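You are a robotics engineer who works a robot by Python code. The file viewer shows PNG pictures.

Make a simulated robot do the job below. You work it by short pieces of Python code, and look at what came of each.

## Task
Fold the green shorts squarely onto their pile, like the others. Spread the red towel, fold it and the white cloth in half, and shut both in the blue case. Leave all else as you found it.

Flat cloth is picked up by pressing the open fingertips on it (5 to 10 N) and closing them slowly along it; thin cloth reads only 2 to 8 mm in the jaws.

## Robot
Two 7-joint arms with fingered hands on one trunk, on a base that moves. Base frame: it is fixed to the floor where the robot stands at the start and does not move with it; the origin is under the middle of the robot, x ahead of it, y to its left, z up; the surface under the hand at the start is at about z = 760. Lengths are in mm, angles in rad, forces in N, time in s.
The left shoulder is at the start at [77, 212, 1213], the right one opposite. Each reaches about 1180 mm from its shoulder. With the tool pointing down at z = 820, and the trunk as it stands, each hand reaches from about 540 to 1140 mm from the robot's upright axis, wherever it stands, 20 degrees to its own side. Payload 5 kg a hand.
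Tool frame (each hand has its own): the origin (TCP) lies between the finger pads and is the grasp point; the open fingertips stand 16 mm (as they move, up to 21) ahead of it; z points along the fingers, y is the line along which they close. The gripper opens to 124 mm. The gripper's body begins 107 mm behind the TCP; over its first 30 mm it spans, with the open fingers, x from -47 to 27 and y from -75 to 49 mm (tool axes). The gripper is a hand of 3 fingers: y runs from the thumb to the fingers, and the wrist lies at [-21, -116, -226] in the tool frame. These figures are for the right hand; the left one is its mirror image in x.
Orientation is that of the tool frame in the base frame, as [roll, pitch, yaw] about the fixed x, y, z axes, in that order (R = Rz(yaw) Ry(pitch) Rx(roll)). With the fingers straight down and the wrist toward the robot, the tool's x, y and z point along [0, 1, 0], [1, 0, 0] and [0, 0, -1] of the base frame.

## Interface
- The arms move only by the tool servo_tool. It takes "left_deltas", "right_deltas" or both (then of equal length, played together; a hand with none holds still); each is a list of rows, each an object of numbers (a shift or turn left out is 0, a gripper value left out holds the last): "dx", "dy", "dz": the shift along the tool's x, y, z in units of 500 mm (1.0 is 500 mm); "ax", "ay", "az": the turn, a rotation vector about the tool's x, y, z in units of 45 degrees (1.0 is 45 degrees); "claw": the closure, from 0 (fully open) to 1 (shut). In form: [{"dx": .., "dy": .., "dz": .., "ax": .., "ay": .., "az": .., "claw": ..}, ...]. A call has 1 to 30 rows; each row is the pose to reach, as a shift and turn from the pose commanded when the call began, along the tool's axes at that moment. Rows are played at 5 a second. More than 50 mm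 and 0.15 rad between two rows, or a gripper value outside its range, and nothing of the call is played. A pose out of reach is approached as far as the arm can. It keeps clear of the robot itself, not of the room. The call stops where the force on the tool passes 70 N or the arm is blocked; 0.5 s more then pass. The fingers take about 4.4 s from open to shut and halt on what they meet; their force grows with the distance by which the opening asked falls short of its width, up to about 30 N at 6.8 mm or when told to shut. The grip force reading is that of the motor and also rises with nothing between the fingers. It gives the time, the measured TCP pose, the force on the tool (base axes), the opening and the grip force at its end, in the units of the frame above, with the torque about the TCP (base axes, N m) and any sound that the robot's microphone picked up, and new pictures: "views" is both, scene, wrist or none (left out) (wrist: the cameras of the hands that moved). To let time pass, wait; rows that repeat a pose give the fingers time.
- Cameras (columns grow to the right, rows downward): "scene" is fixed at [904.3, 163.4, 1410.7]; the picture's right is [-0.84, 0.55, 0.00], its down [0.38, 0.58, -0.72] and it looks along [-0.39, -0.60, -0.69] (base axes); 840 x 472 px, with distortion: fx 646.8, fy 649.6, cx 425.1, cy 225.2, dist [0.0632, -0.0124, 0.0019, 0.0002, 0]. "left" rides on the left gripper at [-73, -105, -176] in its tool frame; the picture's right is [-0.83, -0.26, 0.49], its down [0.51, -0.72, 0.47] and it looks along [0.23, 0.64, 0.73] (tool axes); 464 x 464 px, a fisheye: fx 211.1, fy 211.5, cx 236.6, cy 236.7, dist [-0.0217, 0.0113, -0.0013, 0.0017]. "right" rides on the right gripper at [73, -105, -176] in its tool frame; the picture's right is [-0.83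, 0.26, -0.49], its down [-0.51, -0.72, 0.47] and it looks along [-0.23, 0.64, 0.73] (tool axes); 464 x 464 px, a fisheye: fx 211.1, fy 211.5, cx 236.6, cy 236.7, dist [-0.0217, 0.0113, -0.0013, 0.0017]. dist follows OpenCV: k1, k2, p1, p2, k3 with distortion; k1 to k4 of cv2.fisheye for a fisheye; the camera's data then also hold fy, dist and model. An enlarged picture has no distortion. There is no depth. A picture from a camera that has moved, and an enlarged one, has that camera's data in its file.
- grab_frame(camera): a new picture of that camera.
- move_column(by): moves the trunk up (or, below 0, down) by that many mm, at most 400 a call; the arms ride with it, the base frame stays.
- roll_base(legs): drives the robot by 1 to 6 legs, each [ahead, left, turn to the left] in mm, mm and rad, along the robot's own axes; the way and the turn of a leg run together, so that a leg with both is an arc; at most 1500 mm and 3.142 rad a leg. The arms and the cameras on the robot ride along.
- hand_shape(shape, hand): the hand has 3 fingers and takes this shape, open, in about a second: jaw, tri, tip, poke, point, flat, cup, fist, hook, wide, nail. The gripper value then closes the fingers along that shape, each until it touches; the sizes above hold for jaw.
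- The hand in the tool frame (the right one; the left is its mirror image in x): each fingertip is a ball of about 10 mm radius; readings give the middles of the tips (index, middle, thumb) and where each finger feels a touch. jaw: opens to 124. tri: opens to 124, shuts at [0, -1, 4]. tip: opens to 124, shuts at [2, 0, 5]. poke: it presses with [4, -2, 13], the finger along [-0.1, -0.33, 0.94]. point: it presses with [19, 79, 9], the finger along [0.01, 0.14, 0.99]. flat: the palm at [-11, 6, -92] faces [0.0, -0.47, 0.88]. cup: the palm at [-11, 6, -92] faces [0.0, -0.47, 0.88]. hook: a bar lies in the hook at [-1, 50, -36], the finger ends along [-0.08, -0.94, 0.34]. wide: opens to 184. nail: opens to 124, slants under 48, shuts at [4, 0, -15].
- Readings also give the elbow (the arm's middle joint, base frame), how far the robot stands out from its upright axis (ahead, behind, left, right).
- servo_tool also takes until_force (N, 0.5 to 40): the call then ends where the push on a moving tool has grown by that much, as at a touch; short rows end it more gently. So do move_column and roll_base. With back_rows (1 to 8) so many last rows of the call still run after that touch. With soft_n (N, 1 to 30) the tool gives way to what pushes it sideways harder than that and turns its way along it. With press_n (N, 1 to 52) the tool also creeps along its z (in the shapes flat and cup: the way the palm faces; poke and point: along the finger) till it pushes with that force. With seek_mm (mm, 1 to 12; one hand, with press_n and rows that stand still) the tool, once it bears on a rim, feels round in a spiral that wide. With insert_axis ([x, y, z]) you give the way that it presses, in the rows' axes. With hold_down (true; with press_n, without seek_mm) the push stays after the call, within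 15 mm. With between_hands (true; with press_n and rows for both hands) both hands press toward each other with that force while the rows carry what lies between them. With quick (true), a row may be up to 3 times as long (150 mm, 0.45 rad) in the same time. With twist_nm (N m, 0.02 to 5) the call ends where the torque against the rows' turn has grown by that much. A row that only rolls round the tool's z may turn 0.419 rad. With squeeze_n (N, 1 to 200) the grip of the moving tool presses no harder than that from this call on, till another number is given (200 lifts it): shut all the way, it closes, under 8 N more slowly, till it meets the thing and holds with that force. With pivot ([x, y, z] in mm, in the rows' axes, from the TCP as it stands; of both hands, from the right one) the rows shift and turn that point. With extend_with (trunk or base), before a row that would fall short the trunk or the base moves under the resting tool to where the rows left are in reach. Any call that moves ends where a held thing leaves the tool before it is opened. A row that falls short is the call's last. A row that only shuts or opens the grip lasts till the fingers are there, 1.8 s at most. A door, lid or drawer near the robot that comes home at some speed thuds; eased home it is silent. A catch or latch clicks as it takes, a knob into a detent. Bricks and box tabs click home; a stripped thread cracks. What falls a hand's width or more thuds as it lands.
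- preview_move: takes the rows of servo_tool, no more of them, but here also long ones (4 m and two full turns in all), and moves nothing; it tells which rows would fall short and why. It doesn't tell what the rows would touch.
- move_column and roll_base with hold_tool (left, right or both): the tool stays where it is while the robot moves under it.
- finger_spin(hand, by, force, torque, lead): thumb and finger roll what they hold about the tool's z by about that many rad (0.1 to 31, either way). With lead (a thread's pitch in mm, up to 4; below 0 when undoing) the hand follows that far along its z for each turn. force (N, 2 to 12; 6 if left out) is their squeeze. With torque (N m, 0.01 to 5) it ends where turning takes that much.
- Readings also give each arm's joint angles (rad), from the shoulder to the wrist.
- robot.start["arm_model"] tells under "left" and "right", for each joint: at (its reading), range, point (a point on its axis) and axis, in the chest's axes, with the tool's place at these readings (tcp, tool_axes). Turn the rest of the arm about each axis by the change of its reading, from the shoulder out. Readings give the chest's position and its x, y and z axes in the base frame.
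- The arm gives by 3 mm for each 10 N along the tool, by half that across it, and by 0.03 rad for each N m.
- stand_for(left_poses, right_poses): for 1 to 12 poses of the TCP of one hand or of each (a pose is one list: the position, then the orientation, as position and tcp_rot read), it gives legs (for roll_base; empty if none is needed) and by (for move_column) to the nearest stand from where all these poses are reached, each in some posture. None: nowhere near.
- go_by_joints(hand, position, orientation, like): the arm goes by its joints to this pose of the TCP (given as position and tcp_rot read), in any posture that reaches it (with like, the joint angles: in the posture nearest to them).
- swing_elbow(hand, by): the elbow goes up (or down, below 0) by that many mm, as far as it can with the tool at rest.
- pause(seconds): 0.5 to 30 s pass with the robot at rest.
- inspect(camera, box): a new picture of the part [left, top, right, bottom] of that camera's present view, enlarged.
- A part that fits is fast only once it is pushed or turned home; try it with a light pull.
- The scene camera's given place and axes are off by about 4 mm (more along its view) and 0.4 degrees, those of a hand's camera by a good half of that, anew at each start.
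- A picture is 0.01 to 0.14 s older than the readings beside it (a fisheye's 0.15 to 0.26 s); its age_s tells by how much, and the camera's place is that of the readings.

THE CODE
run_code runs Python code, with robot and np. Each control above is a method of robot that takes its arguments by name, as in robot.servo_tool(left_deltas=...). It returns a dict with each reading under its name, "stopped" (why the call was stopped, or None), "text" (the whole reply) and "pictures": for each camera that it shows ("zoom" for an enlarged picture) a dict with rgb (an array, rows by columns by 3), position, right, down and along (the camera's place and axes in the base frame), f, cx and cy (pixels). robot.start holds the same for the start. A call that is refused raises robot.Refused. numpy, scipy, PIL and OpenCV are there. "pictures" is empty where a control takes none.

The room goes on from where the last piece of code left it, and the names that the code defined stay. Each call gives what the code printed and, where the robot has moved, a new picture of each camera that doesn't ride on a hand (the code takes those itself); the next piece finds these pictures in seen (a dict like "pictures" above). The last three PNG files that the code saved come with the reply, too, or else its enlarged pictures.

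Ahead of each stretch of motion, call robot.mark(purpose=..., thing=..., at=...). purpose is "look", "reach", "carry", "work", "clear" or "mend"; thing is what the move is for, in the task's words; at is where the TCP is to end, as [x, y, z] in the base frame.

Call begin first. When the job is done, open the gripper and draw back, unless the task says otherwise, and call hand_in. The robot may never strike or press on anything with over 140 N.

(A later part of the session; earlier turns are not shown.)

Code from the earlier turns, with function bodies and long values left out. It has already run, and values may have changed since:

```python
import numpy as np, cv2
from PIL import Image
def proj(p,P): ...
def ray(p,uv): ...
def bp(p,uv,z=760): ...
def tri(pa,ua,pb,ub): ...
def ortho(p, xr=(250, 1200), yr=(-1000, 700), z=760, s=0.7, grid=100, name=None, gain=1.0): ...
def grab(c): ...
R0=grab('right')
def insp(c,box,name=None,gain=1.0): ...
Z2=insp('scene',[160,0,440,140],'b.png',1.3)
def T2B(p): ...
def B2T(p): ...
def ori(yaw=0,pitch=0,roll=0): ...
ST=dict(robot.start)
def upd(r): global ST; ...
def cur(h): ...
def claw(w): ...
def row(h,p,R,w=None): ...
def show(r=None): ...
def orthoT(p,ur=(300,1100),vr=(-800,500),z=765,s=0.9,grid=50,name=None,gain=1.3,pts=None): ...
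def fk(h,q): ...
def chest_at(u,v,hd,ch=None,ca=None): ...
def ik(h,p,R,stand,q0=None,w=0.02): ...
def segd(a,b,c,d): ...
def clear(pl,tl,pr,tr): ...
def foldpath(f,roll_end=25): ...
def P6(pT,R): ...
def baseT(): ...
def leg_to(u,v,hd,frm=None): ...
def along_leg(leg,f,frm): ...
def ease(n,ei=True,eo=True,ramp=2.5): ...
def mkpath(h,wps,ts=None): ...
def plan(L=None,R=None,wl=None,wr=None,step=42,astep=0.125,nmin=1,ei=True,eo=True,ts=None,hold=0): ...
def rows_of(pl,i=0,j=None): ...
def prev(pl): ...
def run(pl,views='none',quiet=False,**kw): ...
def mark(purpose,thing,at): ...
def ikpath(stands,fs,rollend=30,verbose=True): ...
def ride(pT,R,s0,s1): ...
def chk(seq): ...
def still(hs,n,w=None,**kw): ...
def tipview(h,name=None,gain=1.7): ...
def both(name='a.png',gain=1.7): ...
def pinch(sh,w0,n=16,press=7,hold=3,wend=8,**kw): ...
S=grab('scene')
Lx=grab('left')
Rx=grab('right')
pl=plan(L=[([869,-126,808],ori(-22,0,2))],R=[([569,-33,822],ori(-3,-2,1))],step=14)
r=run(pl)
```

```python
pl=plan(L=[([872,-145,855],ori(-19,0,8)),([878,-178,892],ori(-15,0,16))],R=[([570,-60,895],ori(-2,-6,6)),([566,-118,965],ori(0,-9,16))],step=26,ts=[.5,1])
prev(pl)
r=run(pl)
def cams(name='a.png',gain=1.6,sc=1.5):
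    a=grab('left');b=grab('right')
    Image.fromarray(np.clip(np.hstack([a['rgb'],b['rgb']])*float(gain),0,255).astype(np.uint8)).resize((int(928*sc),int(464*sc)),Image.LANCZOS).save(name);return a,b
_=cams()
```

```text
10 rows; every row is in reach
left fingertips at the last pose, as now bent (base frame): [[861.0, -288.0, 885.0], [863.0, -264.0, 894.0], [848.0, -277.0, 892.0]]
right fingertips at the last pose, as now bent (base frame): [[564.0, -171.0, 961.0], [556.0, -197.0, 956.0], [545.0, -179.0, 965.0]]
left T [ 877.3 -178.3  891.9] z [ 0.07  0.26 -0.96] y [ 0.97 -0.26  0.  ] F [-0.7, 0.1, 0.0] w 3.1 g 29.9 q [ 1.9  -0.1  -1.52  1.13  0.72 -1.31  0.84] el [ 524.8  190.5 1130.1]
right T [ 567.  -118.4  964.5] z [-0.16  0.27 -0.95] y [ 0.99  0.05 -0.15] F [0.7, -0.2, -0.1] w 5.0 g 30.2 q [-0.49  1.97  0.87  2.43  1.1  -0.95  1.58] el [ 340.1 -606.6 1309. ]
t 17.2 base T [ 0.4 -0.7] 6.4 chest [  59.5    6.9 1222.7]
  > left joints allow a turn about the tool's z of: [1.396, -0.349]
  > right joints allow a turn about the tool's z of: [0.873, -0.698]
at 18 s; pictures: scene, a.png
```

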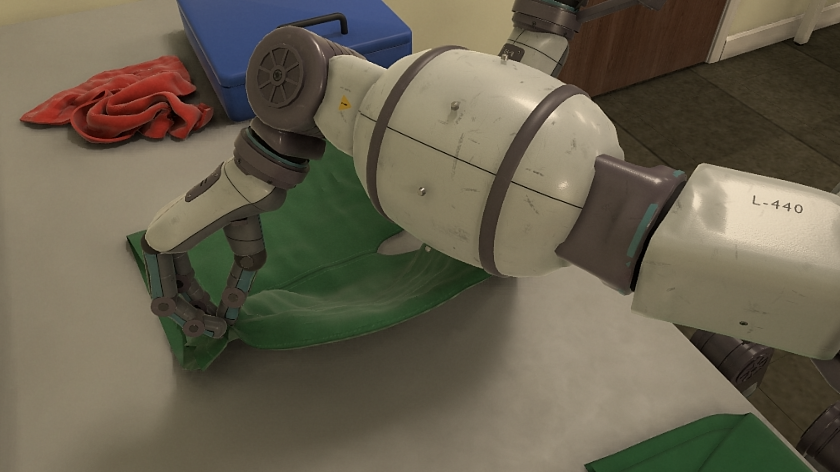

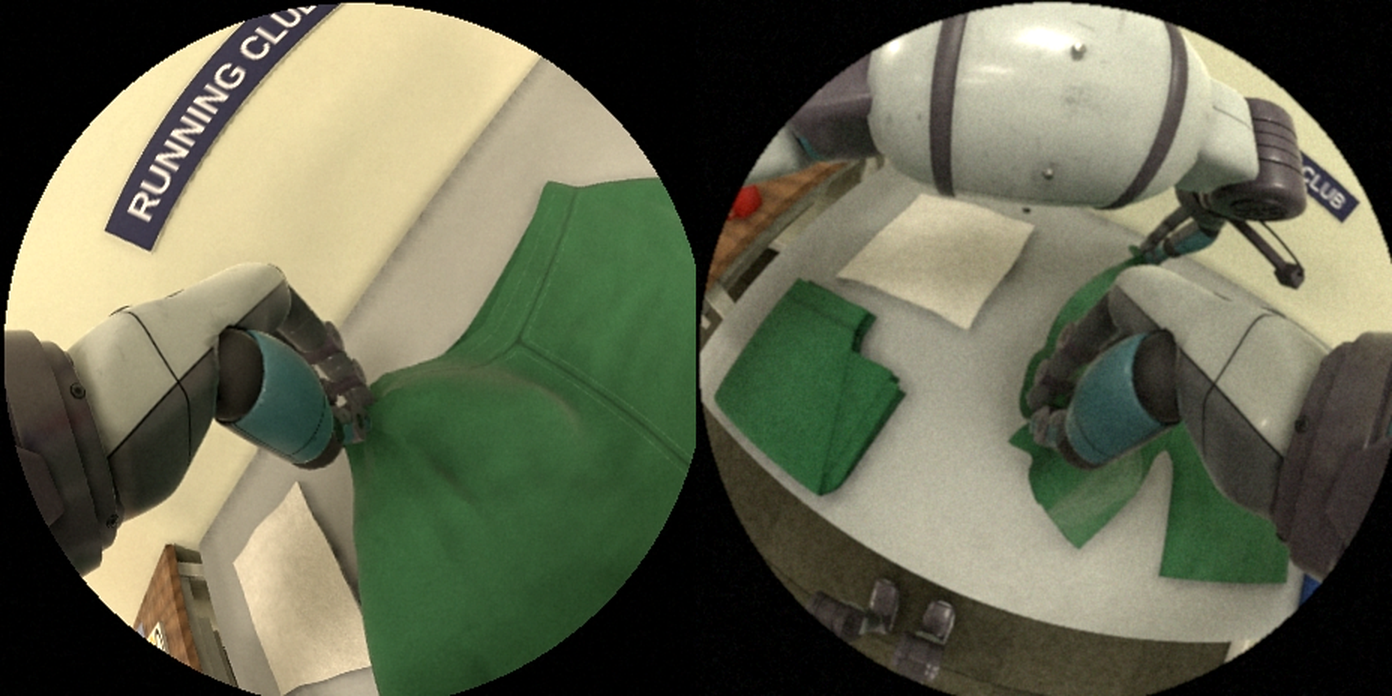

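```python
s0=baseT()
n1=(B2T(cur('right')[0]),cur('right')[1]);f1=(B2T(cur('left')[0]),cur('left')[1])
for s1 in[(-12,-345,11.5),(-15,-300,8.5),(-15,-260,6.4)]:
    n2=ride(*n1,s0,s1);f2=ride(*f1,s0,s1);print(s1)
    chk([(s1,n2,f2),(s1,([560,-540,930],ori(3,0,50)),([885,-470,860],ori(0,0,40))),(s1,([555,-620,800],ori(3,0,28)),([890,-492,795],ori(5,0,40)))])
    chk([((s1[0],s1[1],-8),n2,f2),((s1[0],s1[1],-8),([560,-540,930],ori(3,0,55)),([885,-470,860],ori(5,0,55))),((s1[0],s1[1],-8),([555,-620,800],ori(3,0,28)),([890,-492,795],ori(15,0,55)))])
insp('scene',[120,230,420,400],'a.png',1.6)
```

```text
(-12, -345, 11.5)
   [ 563. -412.  964.] [ 877. -444.  892.] [-0.49  1.98  0.87  2.43  1.1  -0.95  1.58] 0.0 [ 1.9  -0.09 -1.52  1.13  0.72 -1.31  0.85] 0.0 181
   [ 560 -540  930] [ 885 -470  860] [-0.63  1.31  0.79  2.34  1.4  -0.36  0.92] 0.0 [ 1.82 -0.37 -1.57  0.77  0.43 -1.54  0.77] 14.3 185
   [ 555 -620  800] [ 890 -492  795] [-0.58  1.3   0.59  2.26  0.92 -0.49  1.01] 0.0 [ 1.74 -0.37 -1.57  0.76  0.36 -1.51  0.86] 39.9 263
   [ 563. -412.  964.] [ 877. -444.  892.] [-0.64  2.45  1.04  2.25  1.17 -0.81  1.57] 0.0 [ 1.89  0.38 -1.49  1.44  0.7  -1.42  0.98] 0.0 200
   [ 560 -540  930] [ 885 -470  860] [-0.77  1.97  0.8   2.19  1.07 -0.01  1.46] 0.0 [ 1.89 -0.12 -1.76  0.76  0.56 -1.78  0.81] 0.0 176
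   [ 555 -620  800] [ 890 -492  795] [-0.95  1.95  0.88  2.15  0.67 -0.35  1.49] 0.0 [ 1.76 -0.37 -1.6   0.22  0.38 -1.64  0.78] 15.2 224
(-15, -300, 8.5)
   [ 556. -397.  964.] [ 868. -445.  892.] [-0.49  1.98  0.87  2.43  1.1  -0.95  1.58] 0.0 [ 1.9  -0.09 -1.52  1.13  0.72 -1.31  0.85] 0.0 181
   [ 560 -540  930] [ 885 -470  860] [-0.44  1.28  0.66  2.26  1.64 -0.46  0.65] 0.0 [ 1.83 -0.37 -1.57  0.75  0.44 -1.54  0.79] 22.4 188
   [ 555 -620  800] [ 890 -492  795] [-0.44  1.28  0.51  2.18  1.15 -0.52  0.73] 0.0 [ 1.74 -0.37 -1.57  0.73  0.37 -1.5   0.89] 48.3 266
   [ 556. -397.  964.] [ 868. -445.  892.] [-0.62  2.39  1.01  2.28  1.16 -0.82  1.59] 0.0 [ 1.89  0.31 -1.5   1.39  0.71 -1.41  0.97] 0.0 197
   [ 560 -540  930] [ 885 -470  860] [-0.51  2.02  0.47  2.14  0.9   0.17  1.67] 0.0 [ 1.87 -0.28 -1.75  0.5   0.54 -1.7   0.74] 0.1 160
   [ 555 -620  800] [ 890 -492  795] [-0.69  1.98  0.57  2.09  0.62 -0.2   1.58] 0.0 [ 1.76 -0.37 -1.58  0.29  0.36 -1.66  0.81] 32.9 233
(-15, -260, 6.4)
   [ 552. -378.  964.] [ 862. -437.  892.] [-0.49  1.98  0.87  2.43  1.1  -0.95  1.58] 0.0 [ 1.9  -0.09 -1.52  1.13  0.72 -1.31  0.85] 0.0 181
   [ 560 -540  930] [ 885 -470  860] [-0.27  1.22  0.58  2.2   1.75 -0.58  0.49] 0.0 [ 1.83 -0.37 -1.57  0.75  0.45 -1.54  0.82] 31.6 192
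   [ 555 -620  800] [ 890 -492  795] [-0.33  1.24  0.47  2.12  1.32 -0.58  0.52] 0.0 [ 1.75 -0.37 -1.57  0.73  0.38 -1.5   0.91] 57.6 269
   [ 552. -378.  964.] [ 862. -437.  892.] [-0.61  2.34  0.99  2.3   1.15 -0.83  1.6 ] 0.0 [ 1.89  0.25 -1.5   1.36  0.71 -1.4   0.95] 0.0 196
   [ 560 -540  930] [ 885 -470  860] [-0.39  2.04  0.31  2.09  0.8   0.28  1.78] 0.0 [ 1.82 -0.37 -1.58  0.37  0.35 -1.66  0.69] 9.9 151
   [ 555 -620  800] [ 890 -492  795] [-0.56  2.    0.39  2.04  0.58 -0.08  1.62] 0.0 [ 1.76 -0.37 -1.57  0.35  0.36 -1.67  0.83] 48.8 239
at 18 s; pictures: a.png
```

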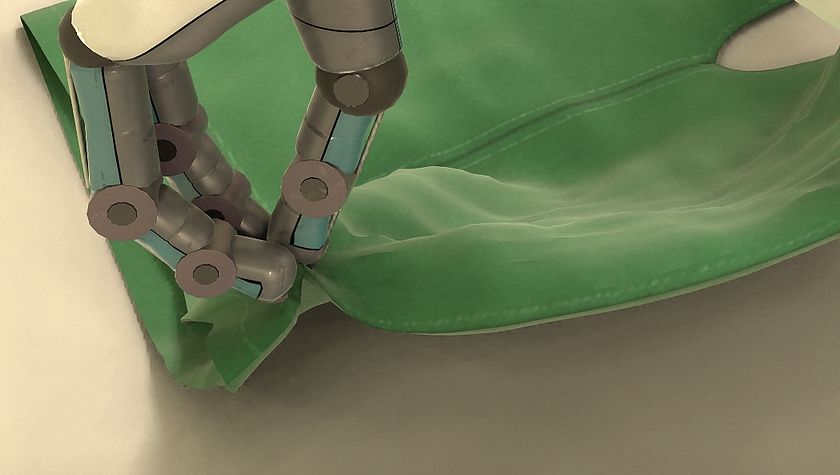

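```python
mark('work','green shorts',[563,-412,964])
lg=leg_to(-12,-345,11.5);print(lg)
r=upd(robot.roll_base(legs=[lg]));show(r)
_=cams()
insp('scene',[80,100,480,330],'b.png',1.6)
```

```text
[-65.7914093774731, -338.2995582832068, 0.08926646259971646]
left T [ 877.2 -429.1  891.8] z [ 0.05  0.27 -0.96] y [ 0.99 -0.17  0.  ] F [-0.7, 0.1, 0.0] w 3.1 g 29.7 q [ 1.9  -0.09 -1.52  1.13  0.72 -1.31  0.84] el [ 491.6  -94.  1130.2]
right T [ 562.1 -398.3  964.4] z [-0.19  0.26 -0.95] y [ 0.98  0.14 -0.15] F [0.6, -0.2, 0.2] w 5.0 g 29.8 q [-0.49  1.97  0.87  2.43  1.1  -0.95  1.58] el [ 379.9 -904.8 1309.1]
t 21.1 base T [ -15.  -333.6] 11.8 chest [  46.  -319.2 1222.6]
at 22 s; pictures: scene, a.png, b.png
```

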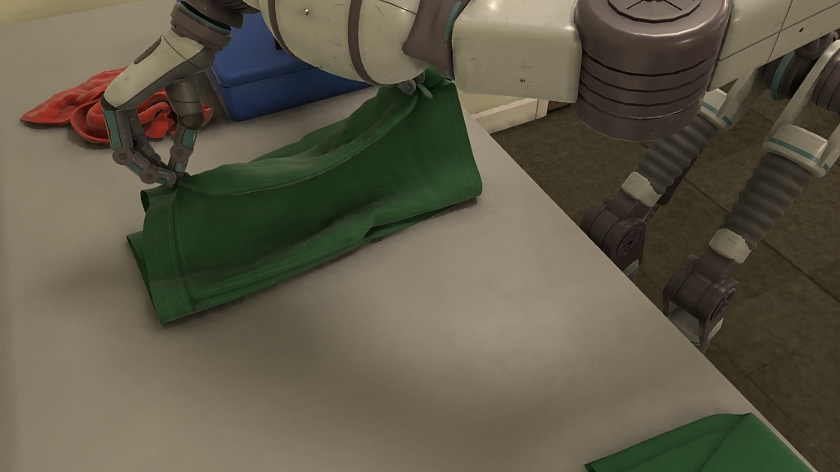

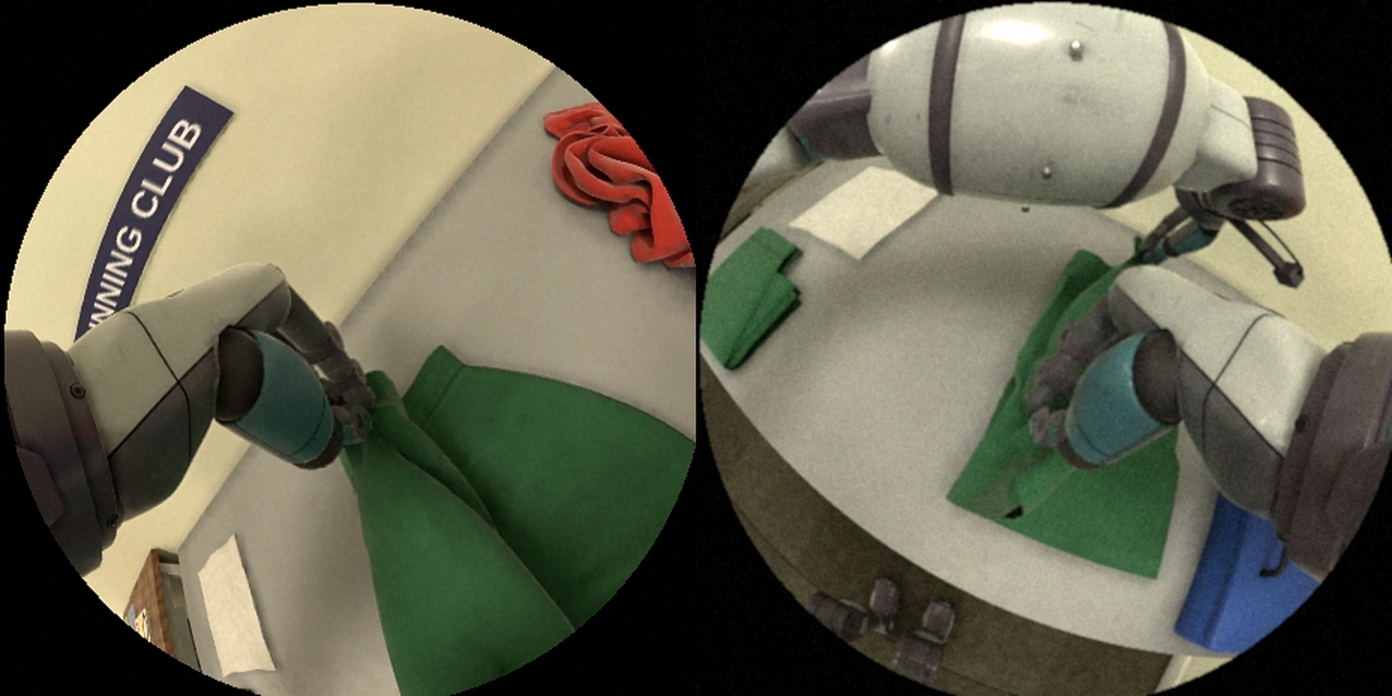

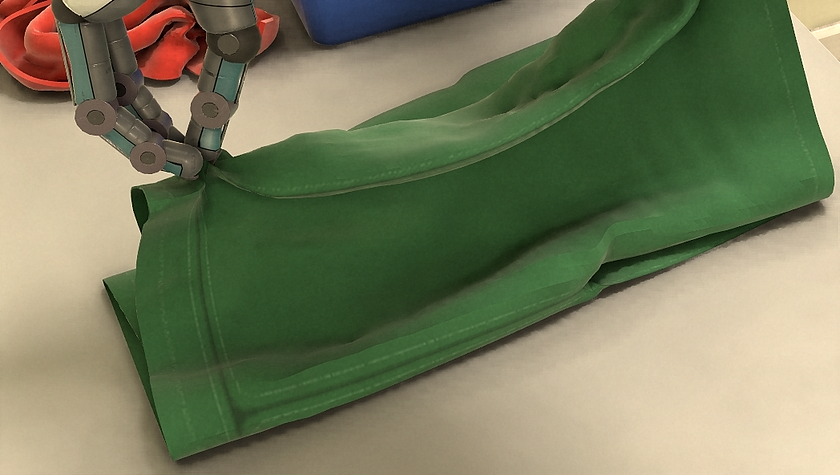

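```python
n2=(B2T(cur('right')[0]),cur('right')[1]);f2=(B2T(cur('left')[0]),cur('left')[1])
for s1 in[(-20,-420,-2),(-20,-400,-5),(-10,-440,2),(-25,-440,-3)]:
    print(s1)
    chk([(s1,n2,f2),(s1,([555,-510,945],ori(3,0,55)),([892,-455,878],ori(5,0,50))),(s1,([552,-570,905],ori(3,0,65)),([895,-480,845],ori(8,0,60))),(s1,([552,-620,800],ori(3,0,28)),([895,-492,795],ori(12,0,50)))])
S=grab('scene');orthoT(S,ur=(400,1050),vr=(-750,-100),z=768,s=1.2,name='a.png')
orthoT(grab('right'),ur=(350,1000),vr=(-850,-200),z=768,s=1.2,name='b.png',gain=1.6)
orthoT(grab('left'),ur=(550,1150),vr=(-1050,-200),z=768,s=1.2,name='c.png',gain=1.6)
```

```text
(-20, -420, -2)
   [ 562. -398.  964.] [ 877. -429.  892.] [-0.66  2.53  1.07  2.24  1.12 -0.89  1.76] 0.0 [ 1.89  0.39 -1.5   1.45  0.72 -1.35  0.9 ] 0.0 189
   [ 555 -510  945] [ 892 -455  878] [-1.12  1.93  1.22  2.32  0.47 -0.29  2.06] 0.0 [ 1.93 -0.03 -1.74  0.94  0.58 -1.73  0.83] 0.0 187
   [ 552 -570  905] [ 895 -480  845] [-1.12  1.85  1.05  2.19  1.42  0.11  1.08] 0.2 [ 1.85 -0.27 -1.82  0.51  0.52 -1.69  0.71] 0.0 170
   [ 552 -620  800] [ 895 -492  795] [-1.12  1.91  1.05  2.24  0.49 -0.51  1.68] 0.0 [ 1.8  -0.32 -1.76  0.38  0.56 -1.58  0.81] 0.0 238
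(-20, -400, -5)
   [ 562. -398.  964.] [ 877. -429.  892.] [-0.68  2.54  1.1   2.23  1.14 -0.88  1.7 ] 0.0 [ 1.89  0.43 -1.49  1.46  0.72 -1.38  0.93] 0.0 193
   [ 555 -510  945] [ 892 -455  878] [-1.12  1.96  1.23  2.28  0.61 -0.26  1.91] 0.0 [ 1.93  0.01 -1.73  0.95  0.58 -1.75  0.84] 0.0 190
   [ 552 -570  905] [ 895 -480  845] [-1.12  1.89  1.06  2.15  0.97  0.11  1.53] 0.1 [ 1.85 -0.24 -1.82  0.52  0.53 -1.71  0.72] 0.0 173
   [ 552 -620  800] [ 895 -492  795] [-1.12  1.94  1.07  2.2   0.57 -0.48  1.59] 0.0 [ 1.8  -0.28 -1.75  0.4   0.57 -1.6   0.83] 0.0 243
(-10, -440, 2)
   [ 562. -398.  964.] [ 877. -429.  892.] [-0.65  2.49  1.06  2.29  1.09 -0.94  1.83] 0.0 [ 1.89  0.35 -1.5   1.45  0.72 -1.34  0.88] 0.0 187
   [ 555 -510  945] [ 892 -455  878] [-1.12  1.87  1.2   2.38  0.33 -0.35  2.2 ] 0.0 [ 1.93 -0.07 -1.75  0.96  0.57 -1.72  0.82] 0.0 186
   [ 552 -570  905] [ 895 -480  845] [-1.12  1.76  1.07  2.28 -0.47 -0.1   2.97] 6.9 [ 1.85 -0.3  -1.84  0.55  0.52 -1.69  0.71] 0.0 171
   [ 552 -620  800] [ 895 -492  795] [-0.57  2.12  0.32  2.3  -0.13 -0.5   2.52] 0.0 [ 1.79 -0.34 -1.78  0.44  0.55 -1.59  0.82] 0.0 240
(-25, -440, -3)
   [ 562. -398.  964.] [ 877. -429.  892.] [-0.85  2.54  1.29  2.2   1.11 -1.05  1.68] 0.0 [ 1.89  0.45 -1.49  1.47  0.73 -1.34  0.89] 0.0 187
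   [ 555 -510  945] [ 892 -455  878] [-1.12  2.01  1.23  2.3   0.41 -0.33  2.15] 0.0 [ 1.93  0.04 -1.73  0.99  0.57 -1.73  0.83] 0.0 188
   [ 552 -570  905] [ 895 -480  845] [-0.95  1.97  0.84  2.19  1.75  0.21  0.81] 0.1 [ 1.86 -0.18 -1.82  0.62  0.53 -1.71  0.73] 0.0 176
   [ 552 -620  800] [ 895 -492  795] [-1.12  1.98  1.06  2.23  0.46 -0.54  1.74] 0.0 [ 1.81 -0.21 -1.76  0.52  0.56 -1.62  0.84] 0.0 247
at 22 s; pictures: a.png, b.png, c.png
```

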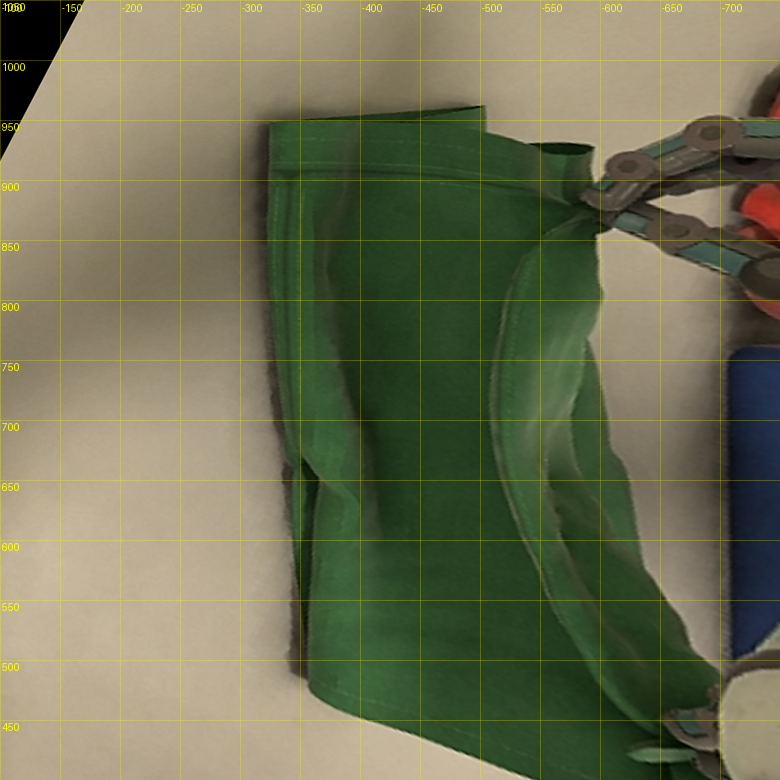

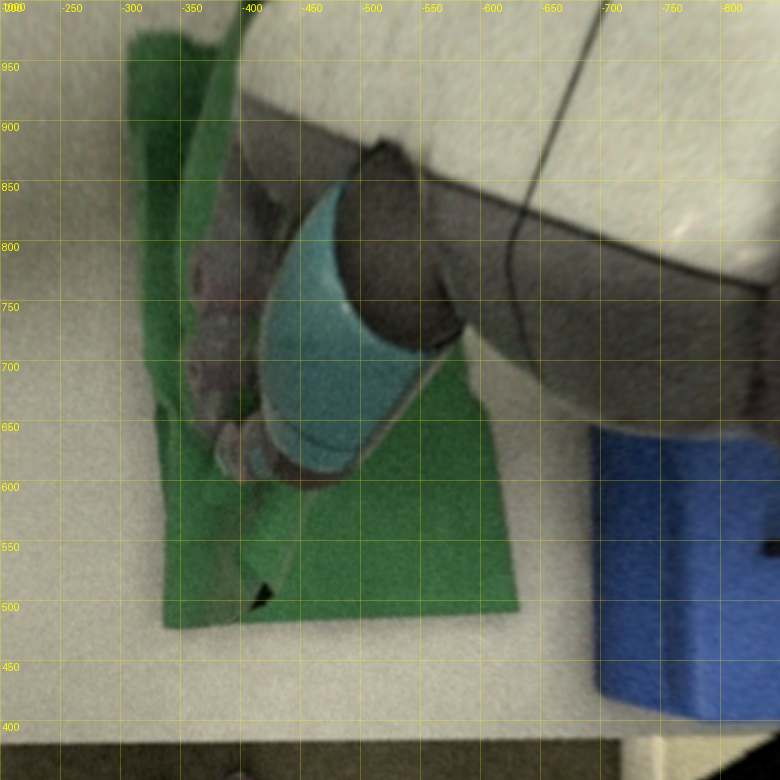

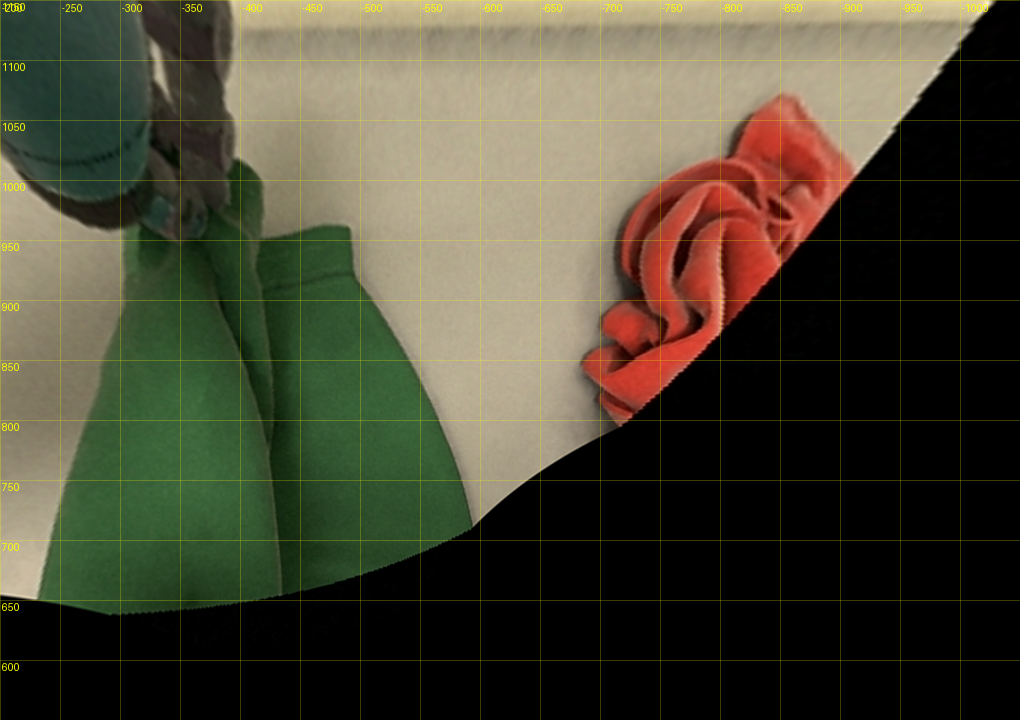

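```python
mark('work','green shorts',[552,-620,800])
lg=leg_to(-15,-432,0.5);print(lg)
r=upd(robot.roll_base(legs=[lg],hold_tool='both'));show(r)
pl=plan(L=[([890,-445,882],ori(0,0,40)),([898,-468,858],ori(6,0,58))],R=[([552,-480,955],ori(4,-4,42)),([545,-560,905],ori(3,0,62))],step=26,ts=[.5,1])
prev(pl)
```

```text
[-10.583333407125535, -97.99060285615352, -0.19771975511965978]
left T [ 876.6 -425.7  891.5] z [ 0.05  0.27 -0.96] y [ 0.98 -0.17  0.01] F [-0.7, 0.2, -0.2] w 3.1 g 30.0 q [ 1.89  0.37 -1.5   1.45  0.72 -1.35  0.89] el [ 511.8  -74.4 1128.2]
right T [ 561.  -395.9  964. ] z [-0.19  0.26 -0.95] y [ 0.98  0.14 -0.15] F [0.5, -0.5, 0.2] w 5.0 g 30.0 q [-0.63  2.51  1.04  2.28  1.1  -0.9   1.82] el [ 442.8 -893.5 1366. ]
t 24.4 base T [ -10.9 -428.8] 0.6 chest [  46.3 -428.9 1222.7]
10 rows; every row is in reach
left fingertips at the last pose, as now bent (base frame): [[852.0, -567.0, 848.0], [845.0, -557.0, 870.0], [836.0, -568.0, 856.0]]
right fingertips at the last pose, as now bent (base frame): [[493.0, -609.0, 912.0], [487.0, -623.0, 889.0], [473.0, -616.0, 906.0]]
at 24 s; pictures: scene
```

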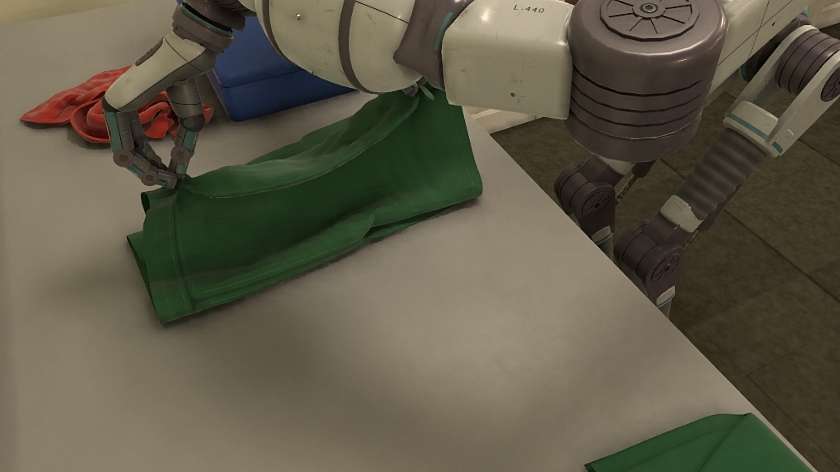

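```python
pl=plan(L=[([886,-443,882],ori(0,0,40)),([893,-466,858],ori(6,0,58))],R=[([556,-480,955],ori(4,-4,42)),([552,-560,905],ori(3,0,62))],step=26,ts=[.5,1])
r=run(pl)
_=cams()
insp('scene',[80,60,480,330],'b.png',1.6)
```

```text
left T [ 892.2 -466.6  858.6] z [-0.08  0.84 -0.53] y [1.  0.1 0. ] F [-2.9, -0.2, 1.2] w 0.0 g 30.1 q [ 1.85 -0.17 -1.71  0.76  0.42 -1.75  0.71] el [ 514.7 -329.7 1101. ]
right T [ 552.3 -560.4  906.1] z [-0.04  0.88 -0.48] y [ 1.    0.05 -0.  ] F [2.4, 0.5, 0.4] w 4.8 g 30.0 q [-1.17  1.8   1.11  2.26 -0.48 -0.1   2.96] el [  208.5 -1097.6  1182. ]
t 27.2 base T [ -10.9 -429. ] 0.6 chest [  46.2 -429.2 1222.6]
  > left joints allow a turn about the tool's z of: [1.222, -0.524]
  > right joints allow a turn about the tool's z of: [1.047, 0.0]
at 27 s; pictures: scene, a.png, b.png
```

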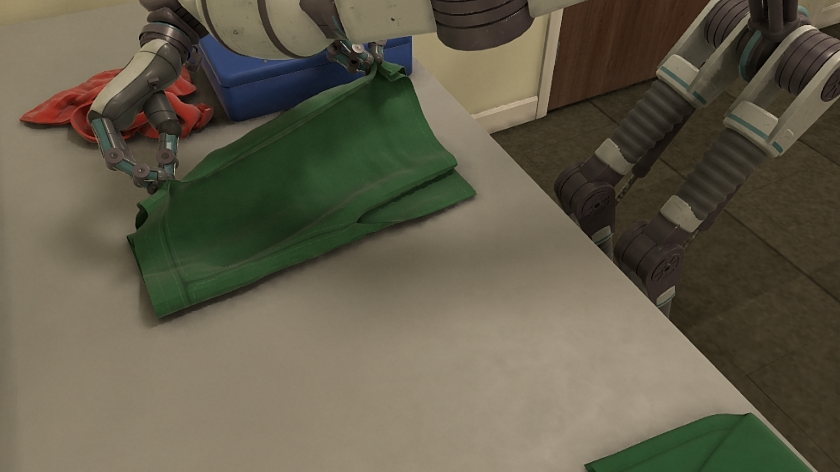

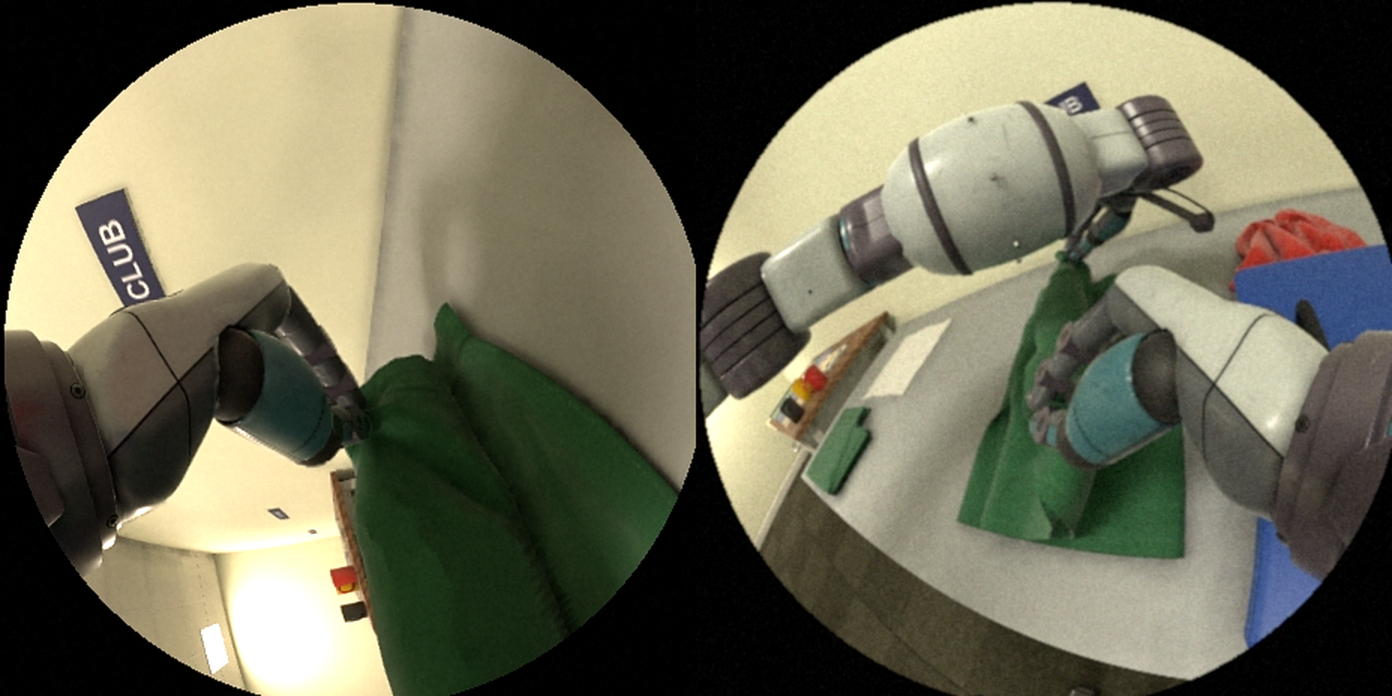

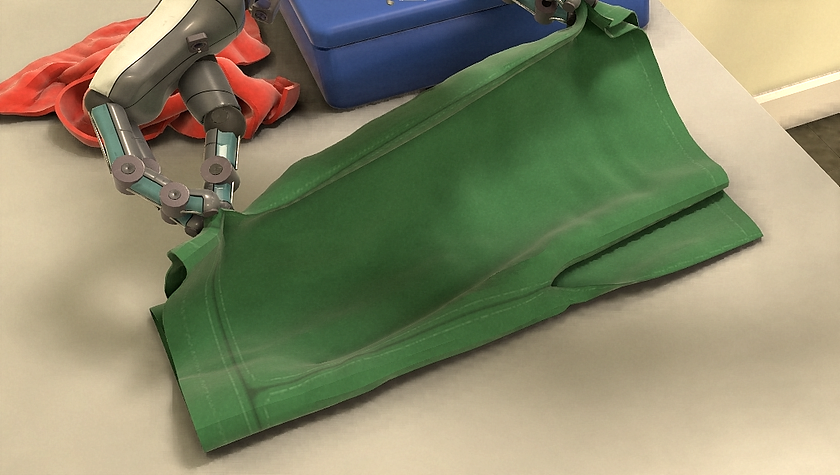

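```python
C1=insp('right',[340,130,464,300],'a.png',2.0)
print({k:v for k,v in C1.items() if k!='rgb'})
S=grab('scene');orthoT(S,ur=(400,1050),vr=(-750,-200),z=768,s=1.3,name='b.png')
# case from the first scene enlargement: vertical edge and handle
for z in(835,845,855): print(z,B2T(bp(Z2,[(195,268),(190,288),(750,122),(355,175),(552,128),(362,108),(540,72)],z)).tolist())
print(B2T(bp(Z2,[(215,392),(230,392),(745,252),(80,140)],760)).tolist())
for z in(835,845,855): print(z,B2T(bp(R0,[(322,371),(392,392)],z)).tolist())
print(B2T(bp(R0,[(296,373),(310,300)],760)).tolist())
```

```text
{'position': array([ 373.9, -730.7, 1054. ]), 'right': array([ 0.2052, -0.8446, -0.4945]), 'down': array([-0.7113,  0.2184, -0.6681]), 'along': array([ 0.6723,  0.4889, -0.5559]), 'f': 108.2, 'cx': 231.8, 'cy': 231.8, 'age_s': 0.202}
835 [[751.3, -730.9, 835.0], [758.8, -711.7, 835.0], [404.1, -745.3, 835.0], [640.9, -790.9, 835.0], [515.7, -792.8, 835.0], [611.6, -869.9, 835.0], [495.0, -865.8, 835.0]]
845 [[753.4, -713.5, 845.0], [760.9, -694.7, 845.0], [412.3, -727.8, 845.0], [645.0, -772.6, 845.0], [521.9, -774.4, 845.0], [616.3, -850.2, 845.0], [501.7, -846.1, 845.0]]
855 [[755.7, -696.2, 855.0], [763.0, -677.8, 855.0], [420.6, -710.3, 855.0], [649.2, -754.3, 855.0], [528.3, -756.1, 855.0], [620.9, -830.5, 855.0], [508.4, -826.6, 855.0]]
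[[757.8, -722.3, 760.0], [750.1, -718.4, 760.0], [419.3, -723.7, 760.0], [763.6, -1059.6, 760.0]]
835 [[419.9, -703.3, 835.0], [428.9, -1055.4, 835.0]]
845 [[416.2, -691.3, 845.0], [425.0, -1029.3, 845.0]]
855 [[412.6, -679.5, 855.0], [420.9, -1003.3, 855.0]]
[[421.0, -712.7, 760.0], [598.6, -703.8, 760.0]]
at 27 s; pictures: a.png, b.png
```

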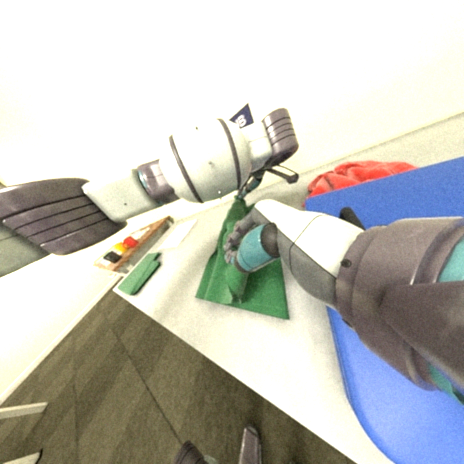

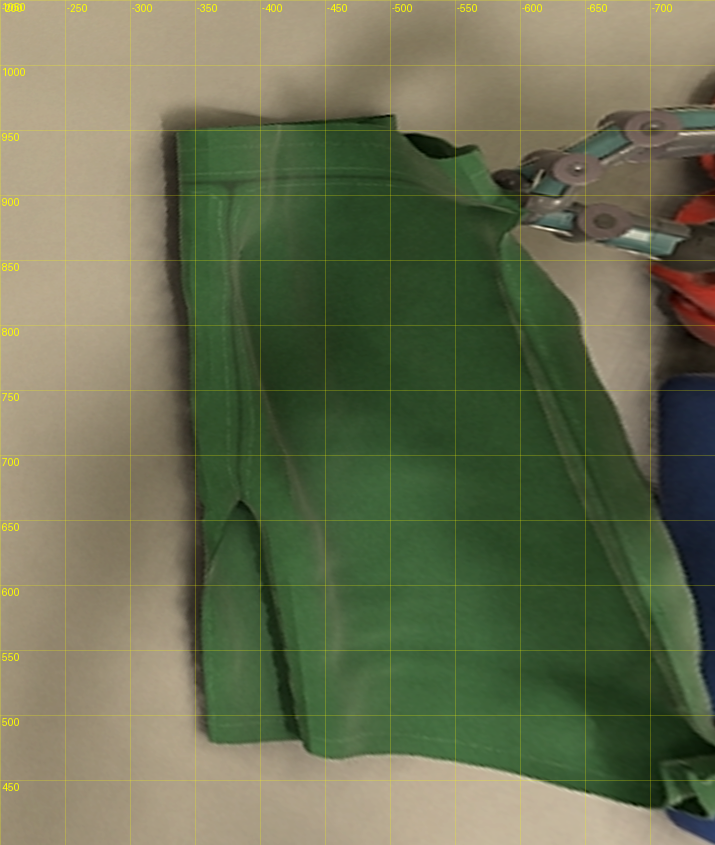

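```python
pl=plan(L=[([891,-464,826],ori(8,0,56)),([891,-486,795],ori(10,0,50))],R=[([555,-565,852],ori(3,0,44)),([555,-601,800],ori(3,0,24))],step=16,astep=.1,ts=[.52,1])
prev(pl)
r=run(pl)
_=cams()
insp('scene',[80,60,480,330],'b.png',1.6)
S=grab('scene');orthoT(S,ur=(400,1050),vr=(-750,-200),z=775,s=1.3,name='c.png')
```

```text
11 rows; every row is in reach
left fingertips at the last pose, as now bent (base frame): [[844.0, -581.0, 789.0], [833.0, -573.0, 805.0], [826.0, -582.0, 793.0]]
right fingertips at the last pose, as now bent (base frame): [[499.0, -647.0, 798.0], [492.0, -672.0, 789.0], [479.0, -656.0, 798.0]]
left T [ 891.  -486.   794.4] z [-0.14  0.75 -0.64] y [ 0.98  0.18 -0.01] F [-3.0, -0.3, 0.6] w 0.0 g 30.0 q [ 1.77 -0.26 -1.65  0.55  0.42 -1.64  0.8 ] el [ 494.1 -370.3 1072. ]
right T [ 555.9 -599.2  798.4] z [-0.02  0.42 -0.91] y [1.   0.06 0.01] F [2.9, 1.4, 0.4] w 4.8 g 29.8 q [-0.6   2.24  0.36  2.29 -0.07 -0.56  2.51] el [  357.2 -1006.1  1320. ]
t 30.3 base T [ -10.8 -428.9] 0.6 chest [  46.4 -428.4 1222.3]
  > left joints allow a turn about the tool's z of: [1.047, -0.175]
  > right joints allow a turn about the tool's z of: [1.222, -0.873]
at 30 s; pictures: scene, a.png, b.png, c.png
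```

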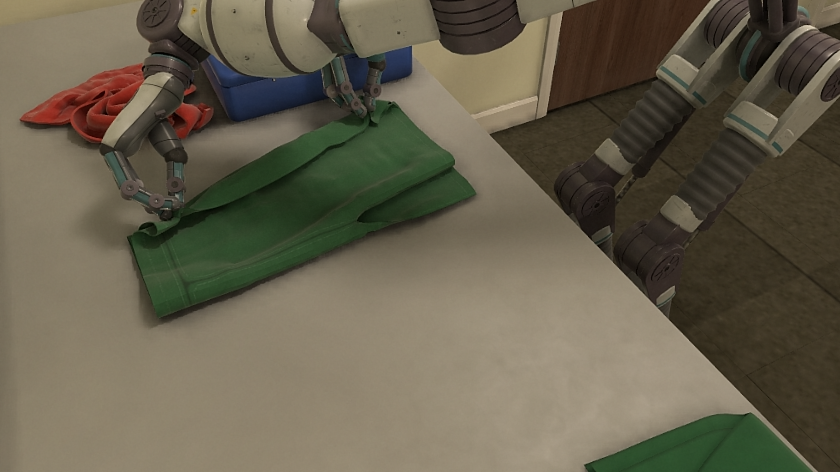

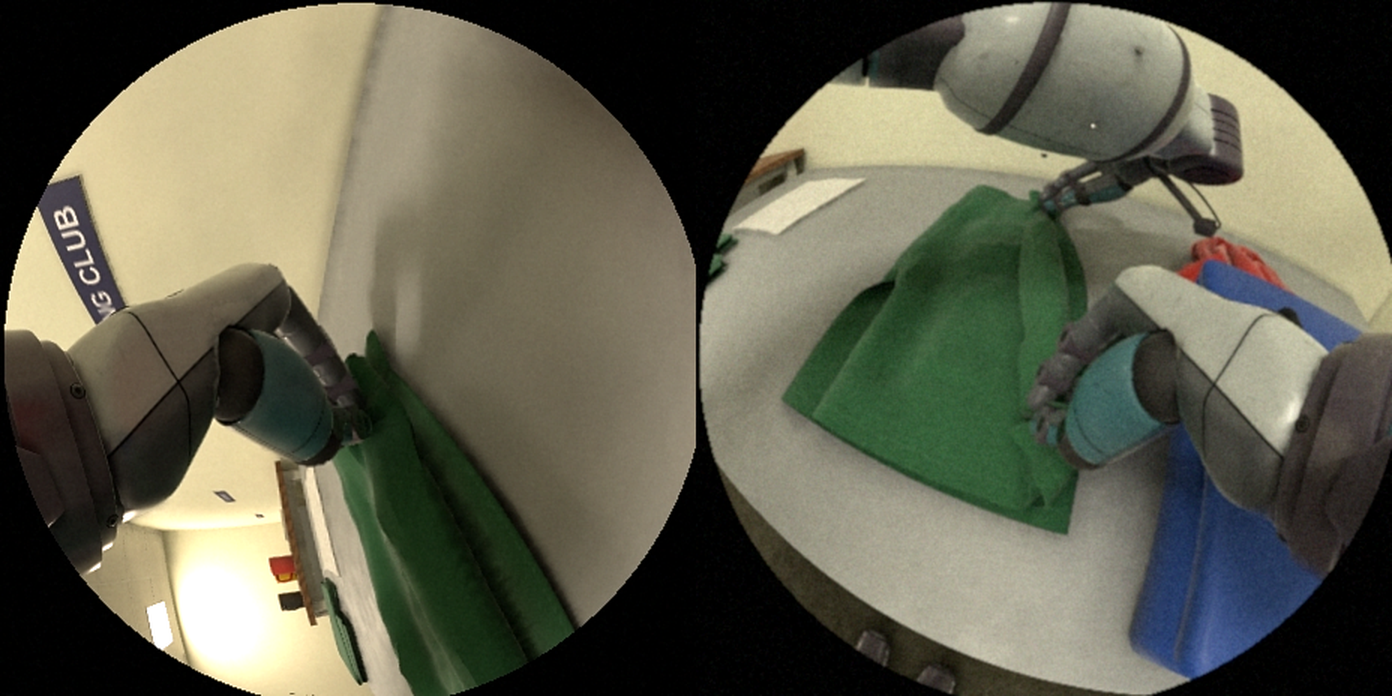

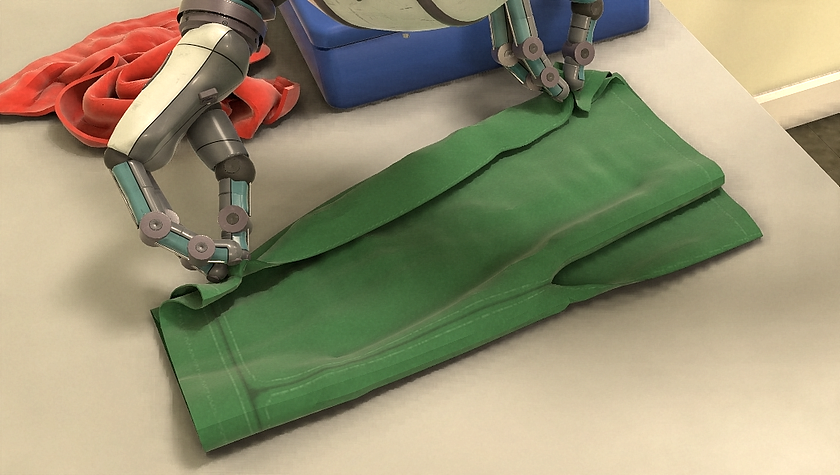

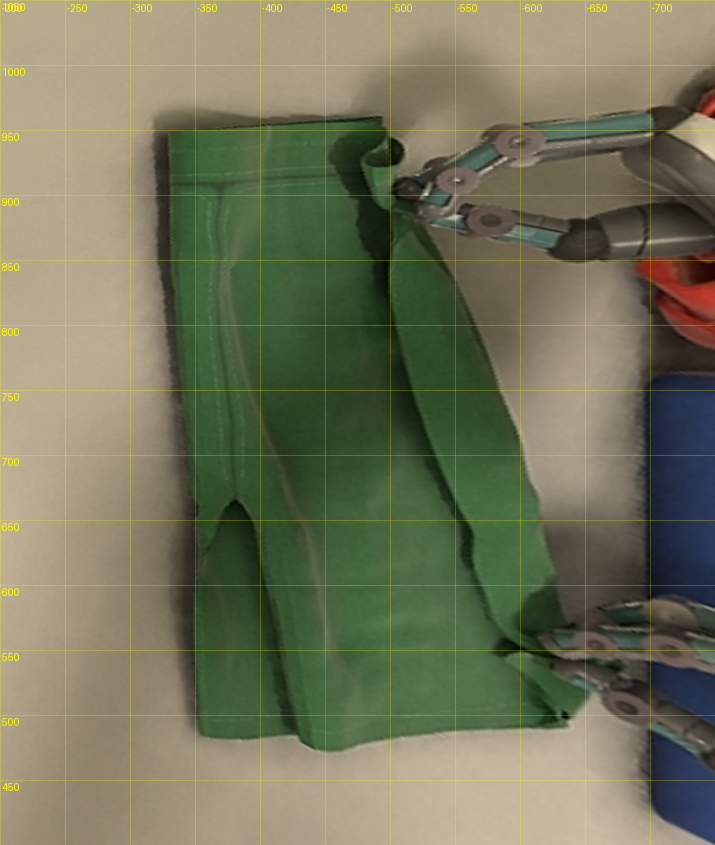

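```python
insp('scene',[110,215,230,330],'a.png',1.8)
insp('scene',[345,130,485,235],'b.png',1.8)
insp('right',[50,180,170,320],'c.png',2.2)
```

```text
at 30 s; pictures: a.png, b.png, c.png
```

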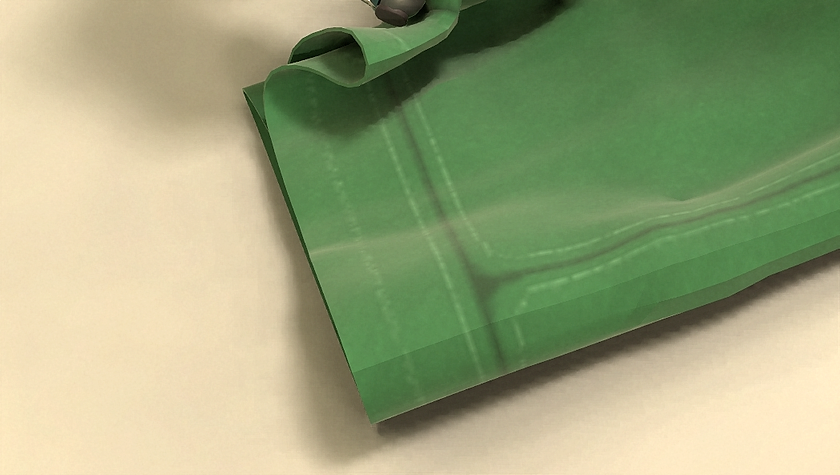

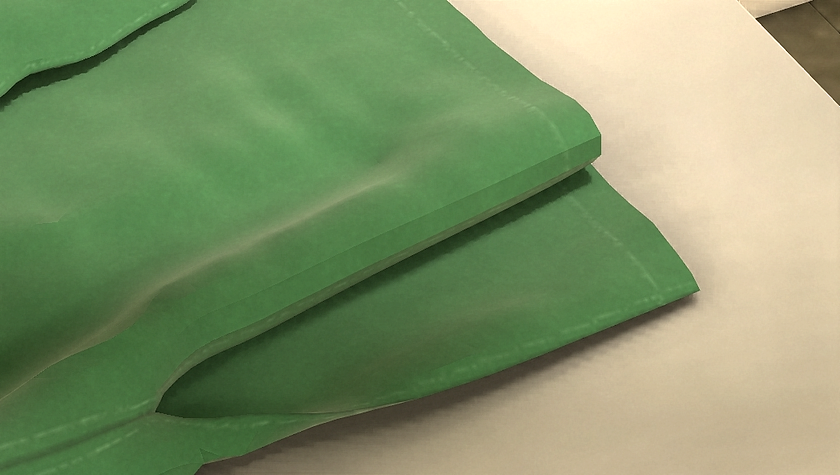

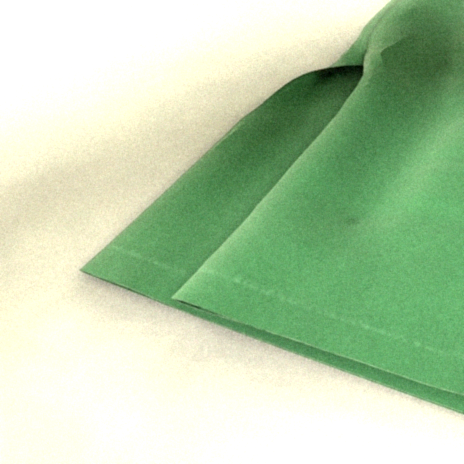

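```python
pl=plan(L=[([889,-440,865],ori(6,0,52)),([886,-375,905],ori(2,0,48)),([885,-318,915],ori(0,0,45))],R=[([556,-535,905],ori(3,0,42)),([558,-425,985],ori(2,0,48)),([559,-328,1005],ori(0,0,48))],step=34,ts=[.38,.72,1])
prev(pl)
mark('mend','green shorts',[555,-560,800])
r=run(pl)
_=cams()
insp('scene',[80,40,520,350],'b.png',1.6)
```

```text
15 rows; every row is in reach
left fingertips at the last pose, as now bent (base frame): [[856.0, -416.0, 910.0], [845.0, -406.0, 926.0], [838.0, -414.0, 914.0]]
right fingertips at the last pose, as now bent (base frame): [[534.0, -380.0, 1010.0], [527.0, -398.0, 992.0], [515.0, -387.0, 1006.0]]
left T [ 885.3 -318.1  915.8] z [-0.    0.71 -0.7 ] y [1.   0.01 0.  ] F [-1.2, 0.1, 1.0] w 0.0 g 30.5 q [ 1.91  0.31 -1.57  1.36  0.47 -1.72  0.75] el [ 520.8 -100.8 1132.9]
right T [ 560.2 -327.7 1005.7] z [-0.01  0.74 -0.67] y [ 1.    0.   -0.01] F [1.0, 0.3, -0.2] w 4.8 g 30.2 q [-0.82  2.42  1.12  2.39  0.39 -0.81  2.57] el [ 441.8 -928.2 1287.3]
t 33.9 base T [ -10.8 -429. ] 0.6 chest [  46.9 -428.7 1222.2]
  > left joints allow a turn about the tool's z of: [1.92, -0.349]
  > right joints allow a turn about the tool's z of: [1.222, -1.047]
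at 35 s; pictures: scene, a.png, b.png
```

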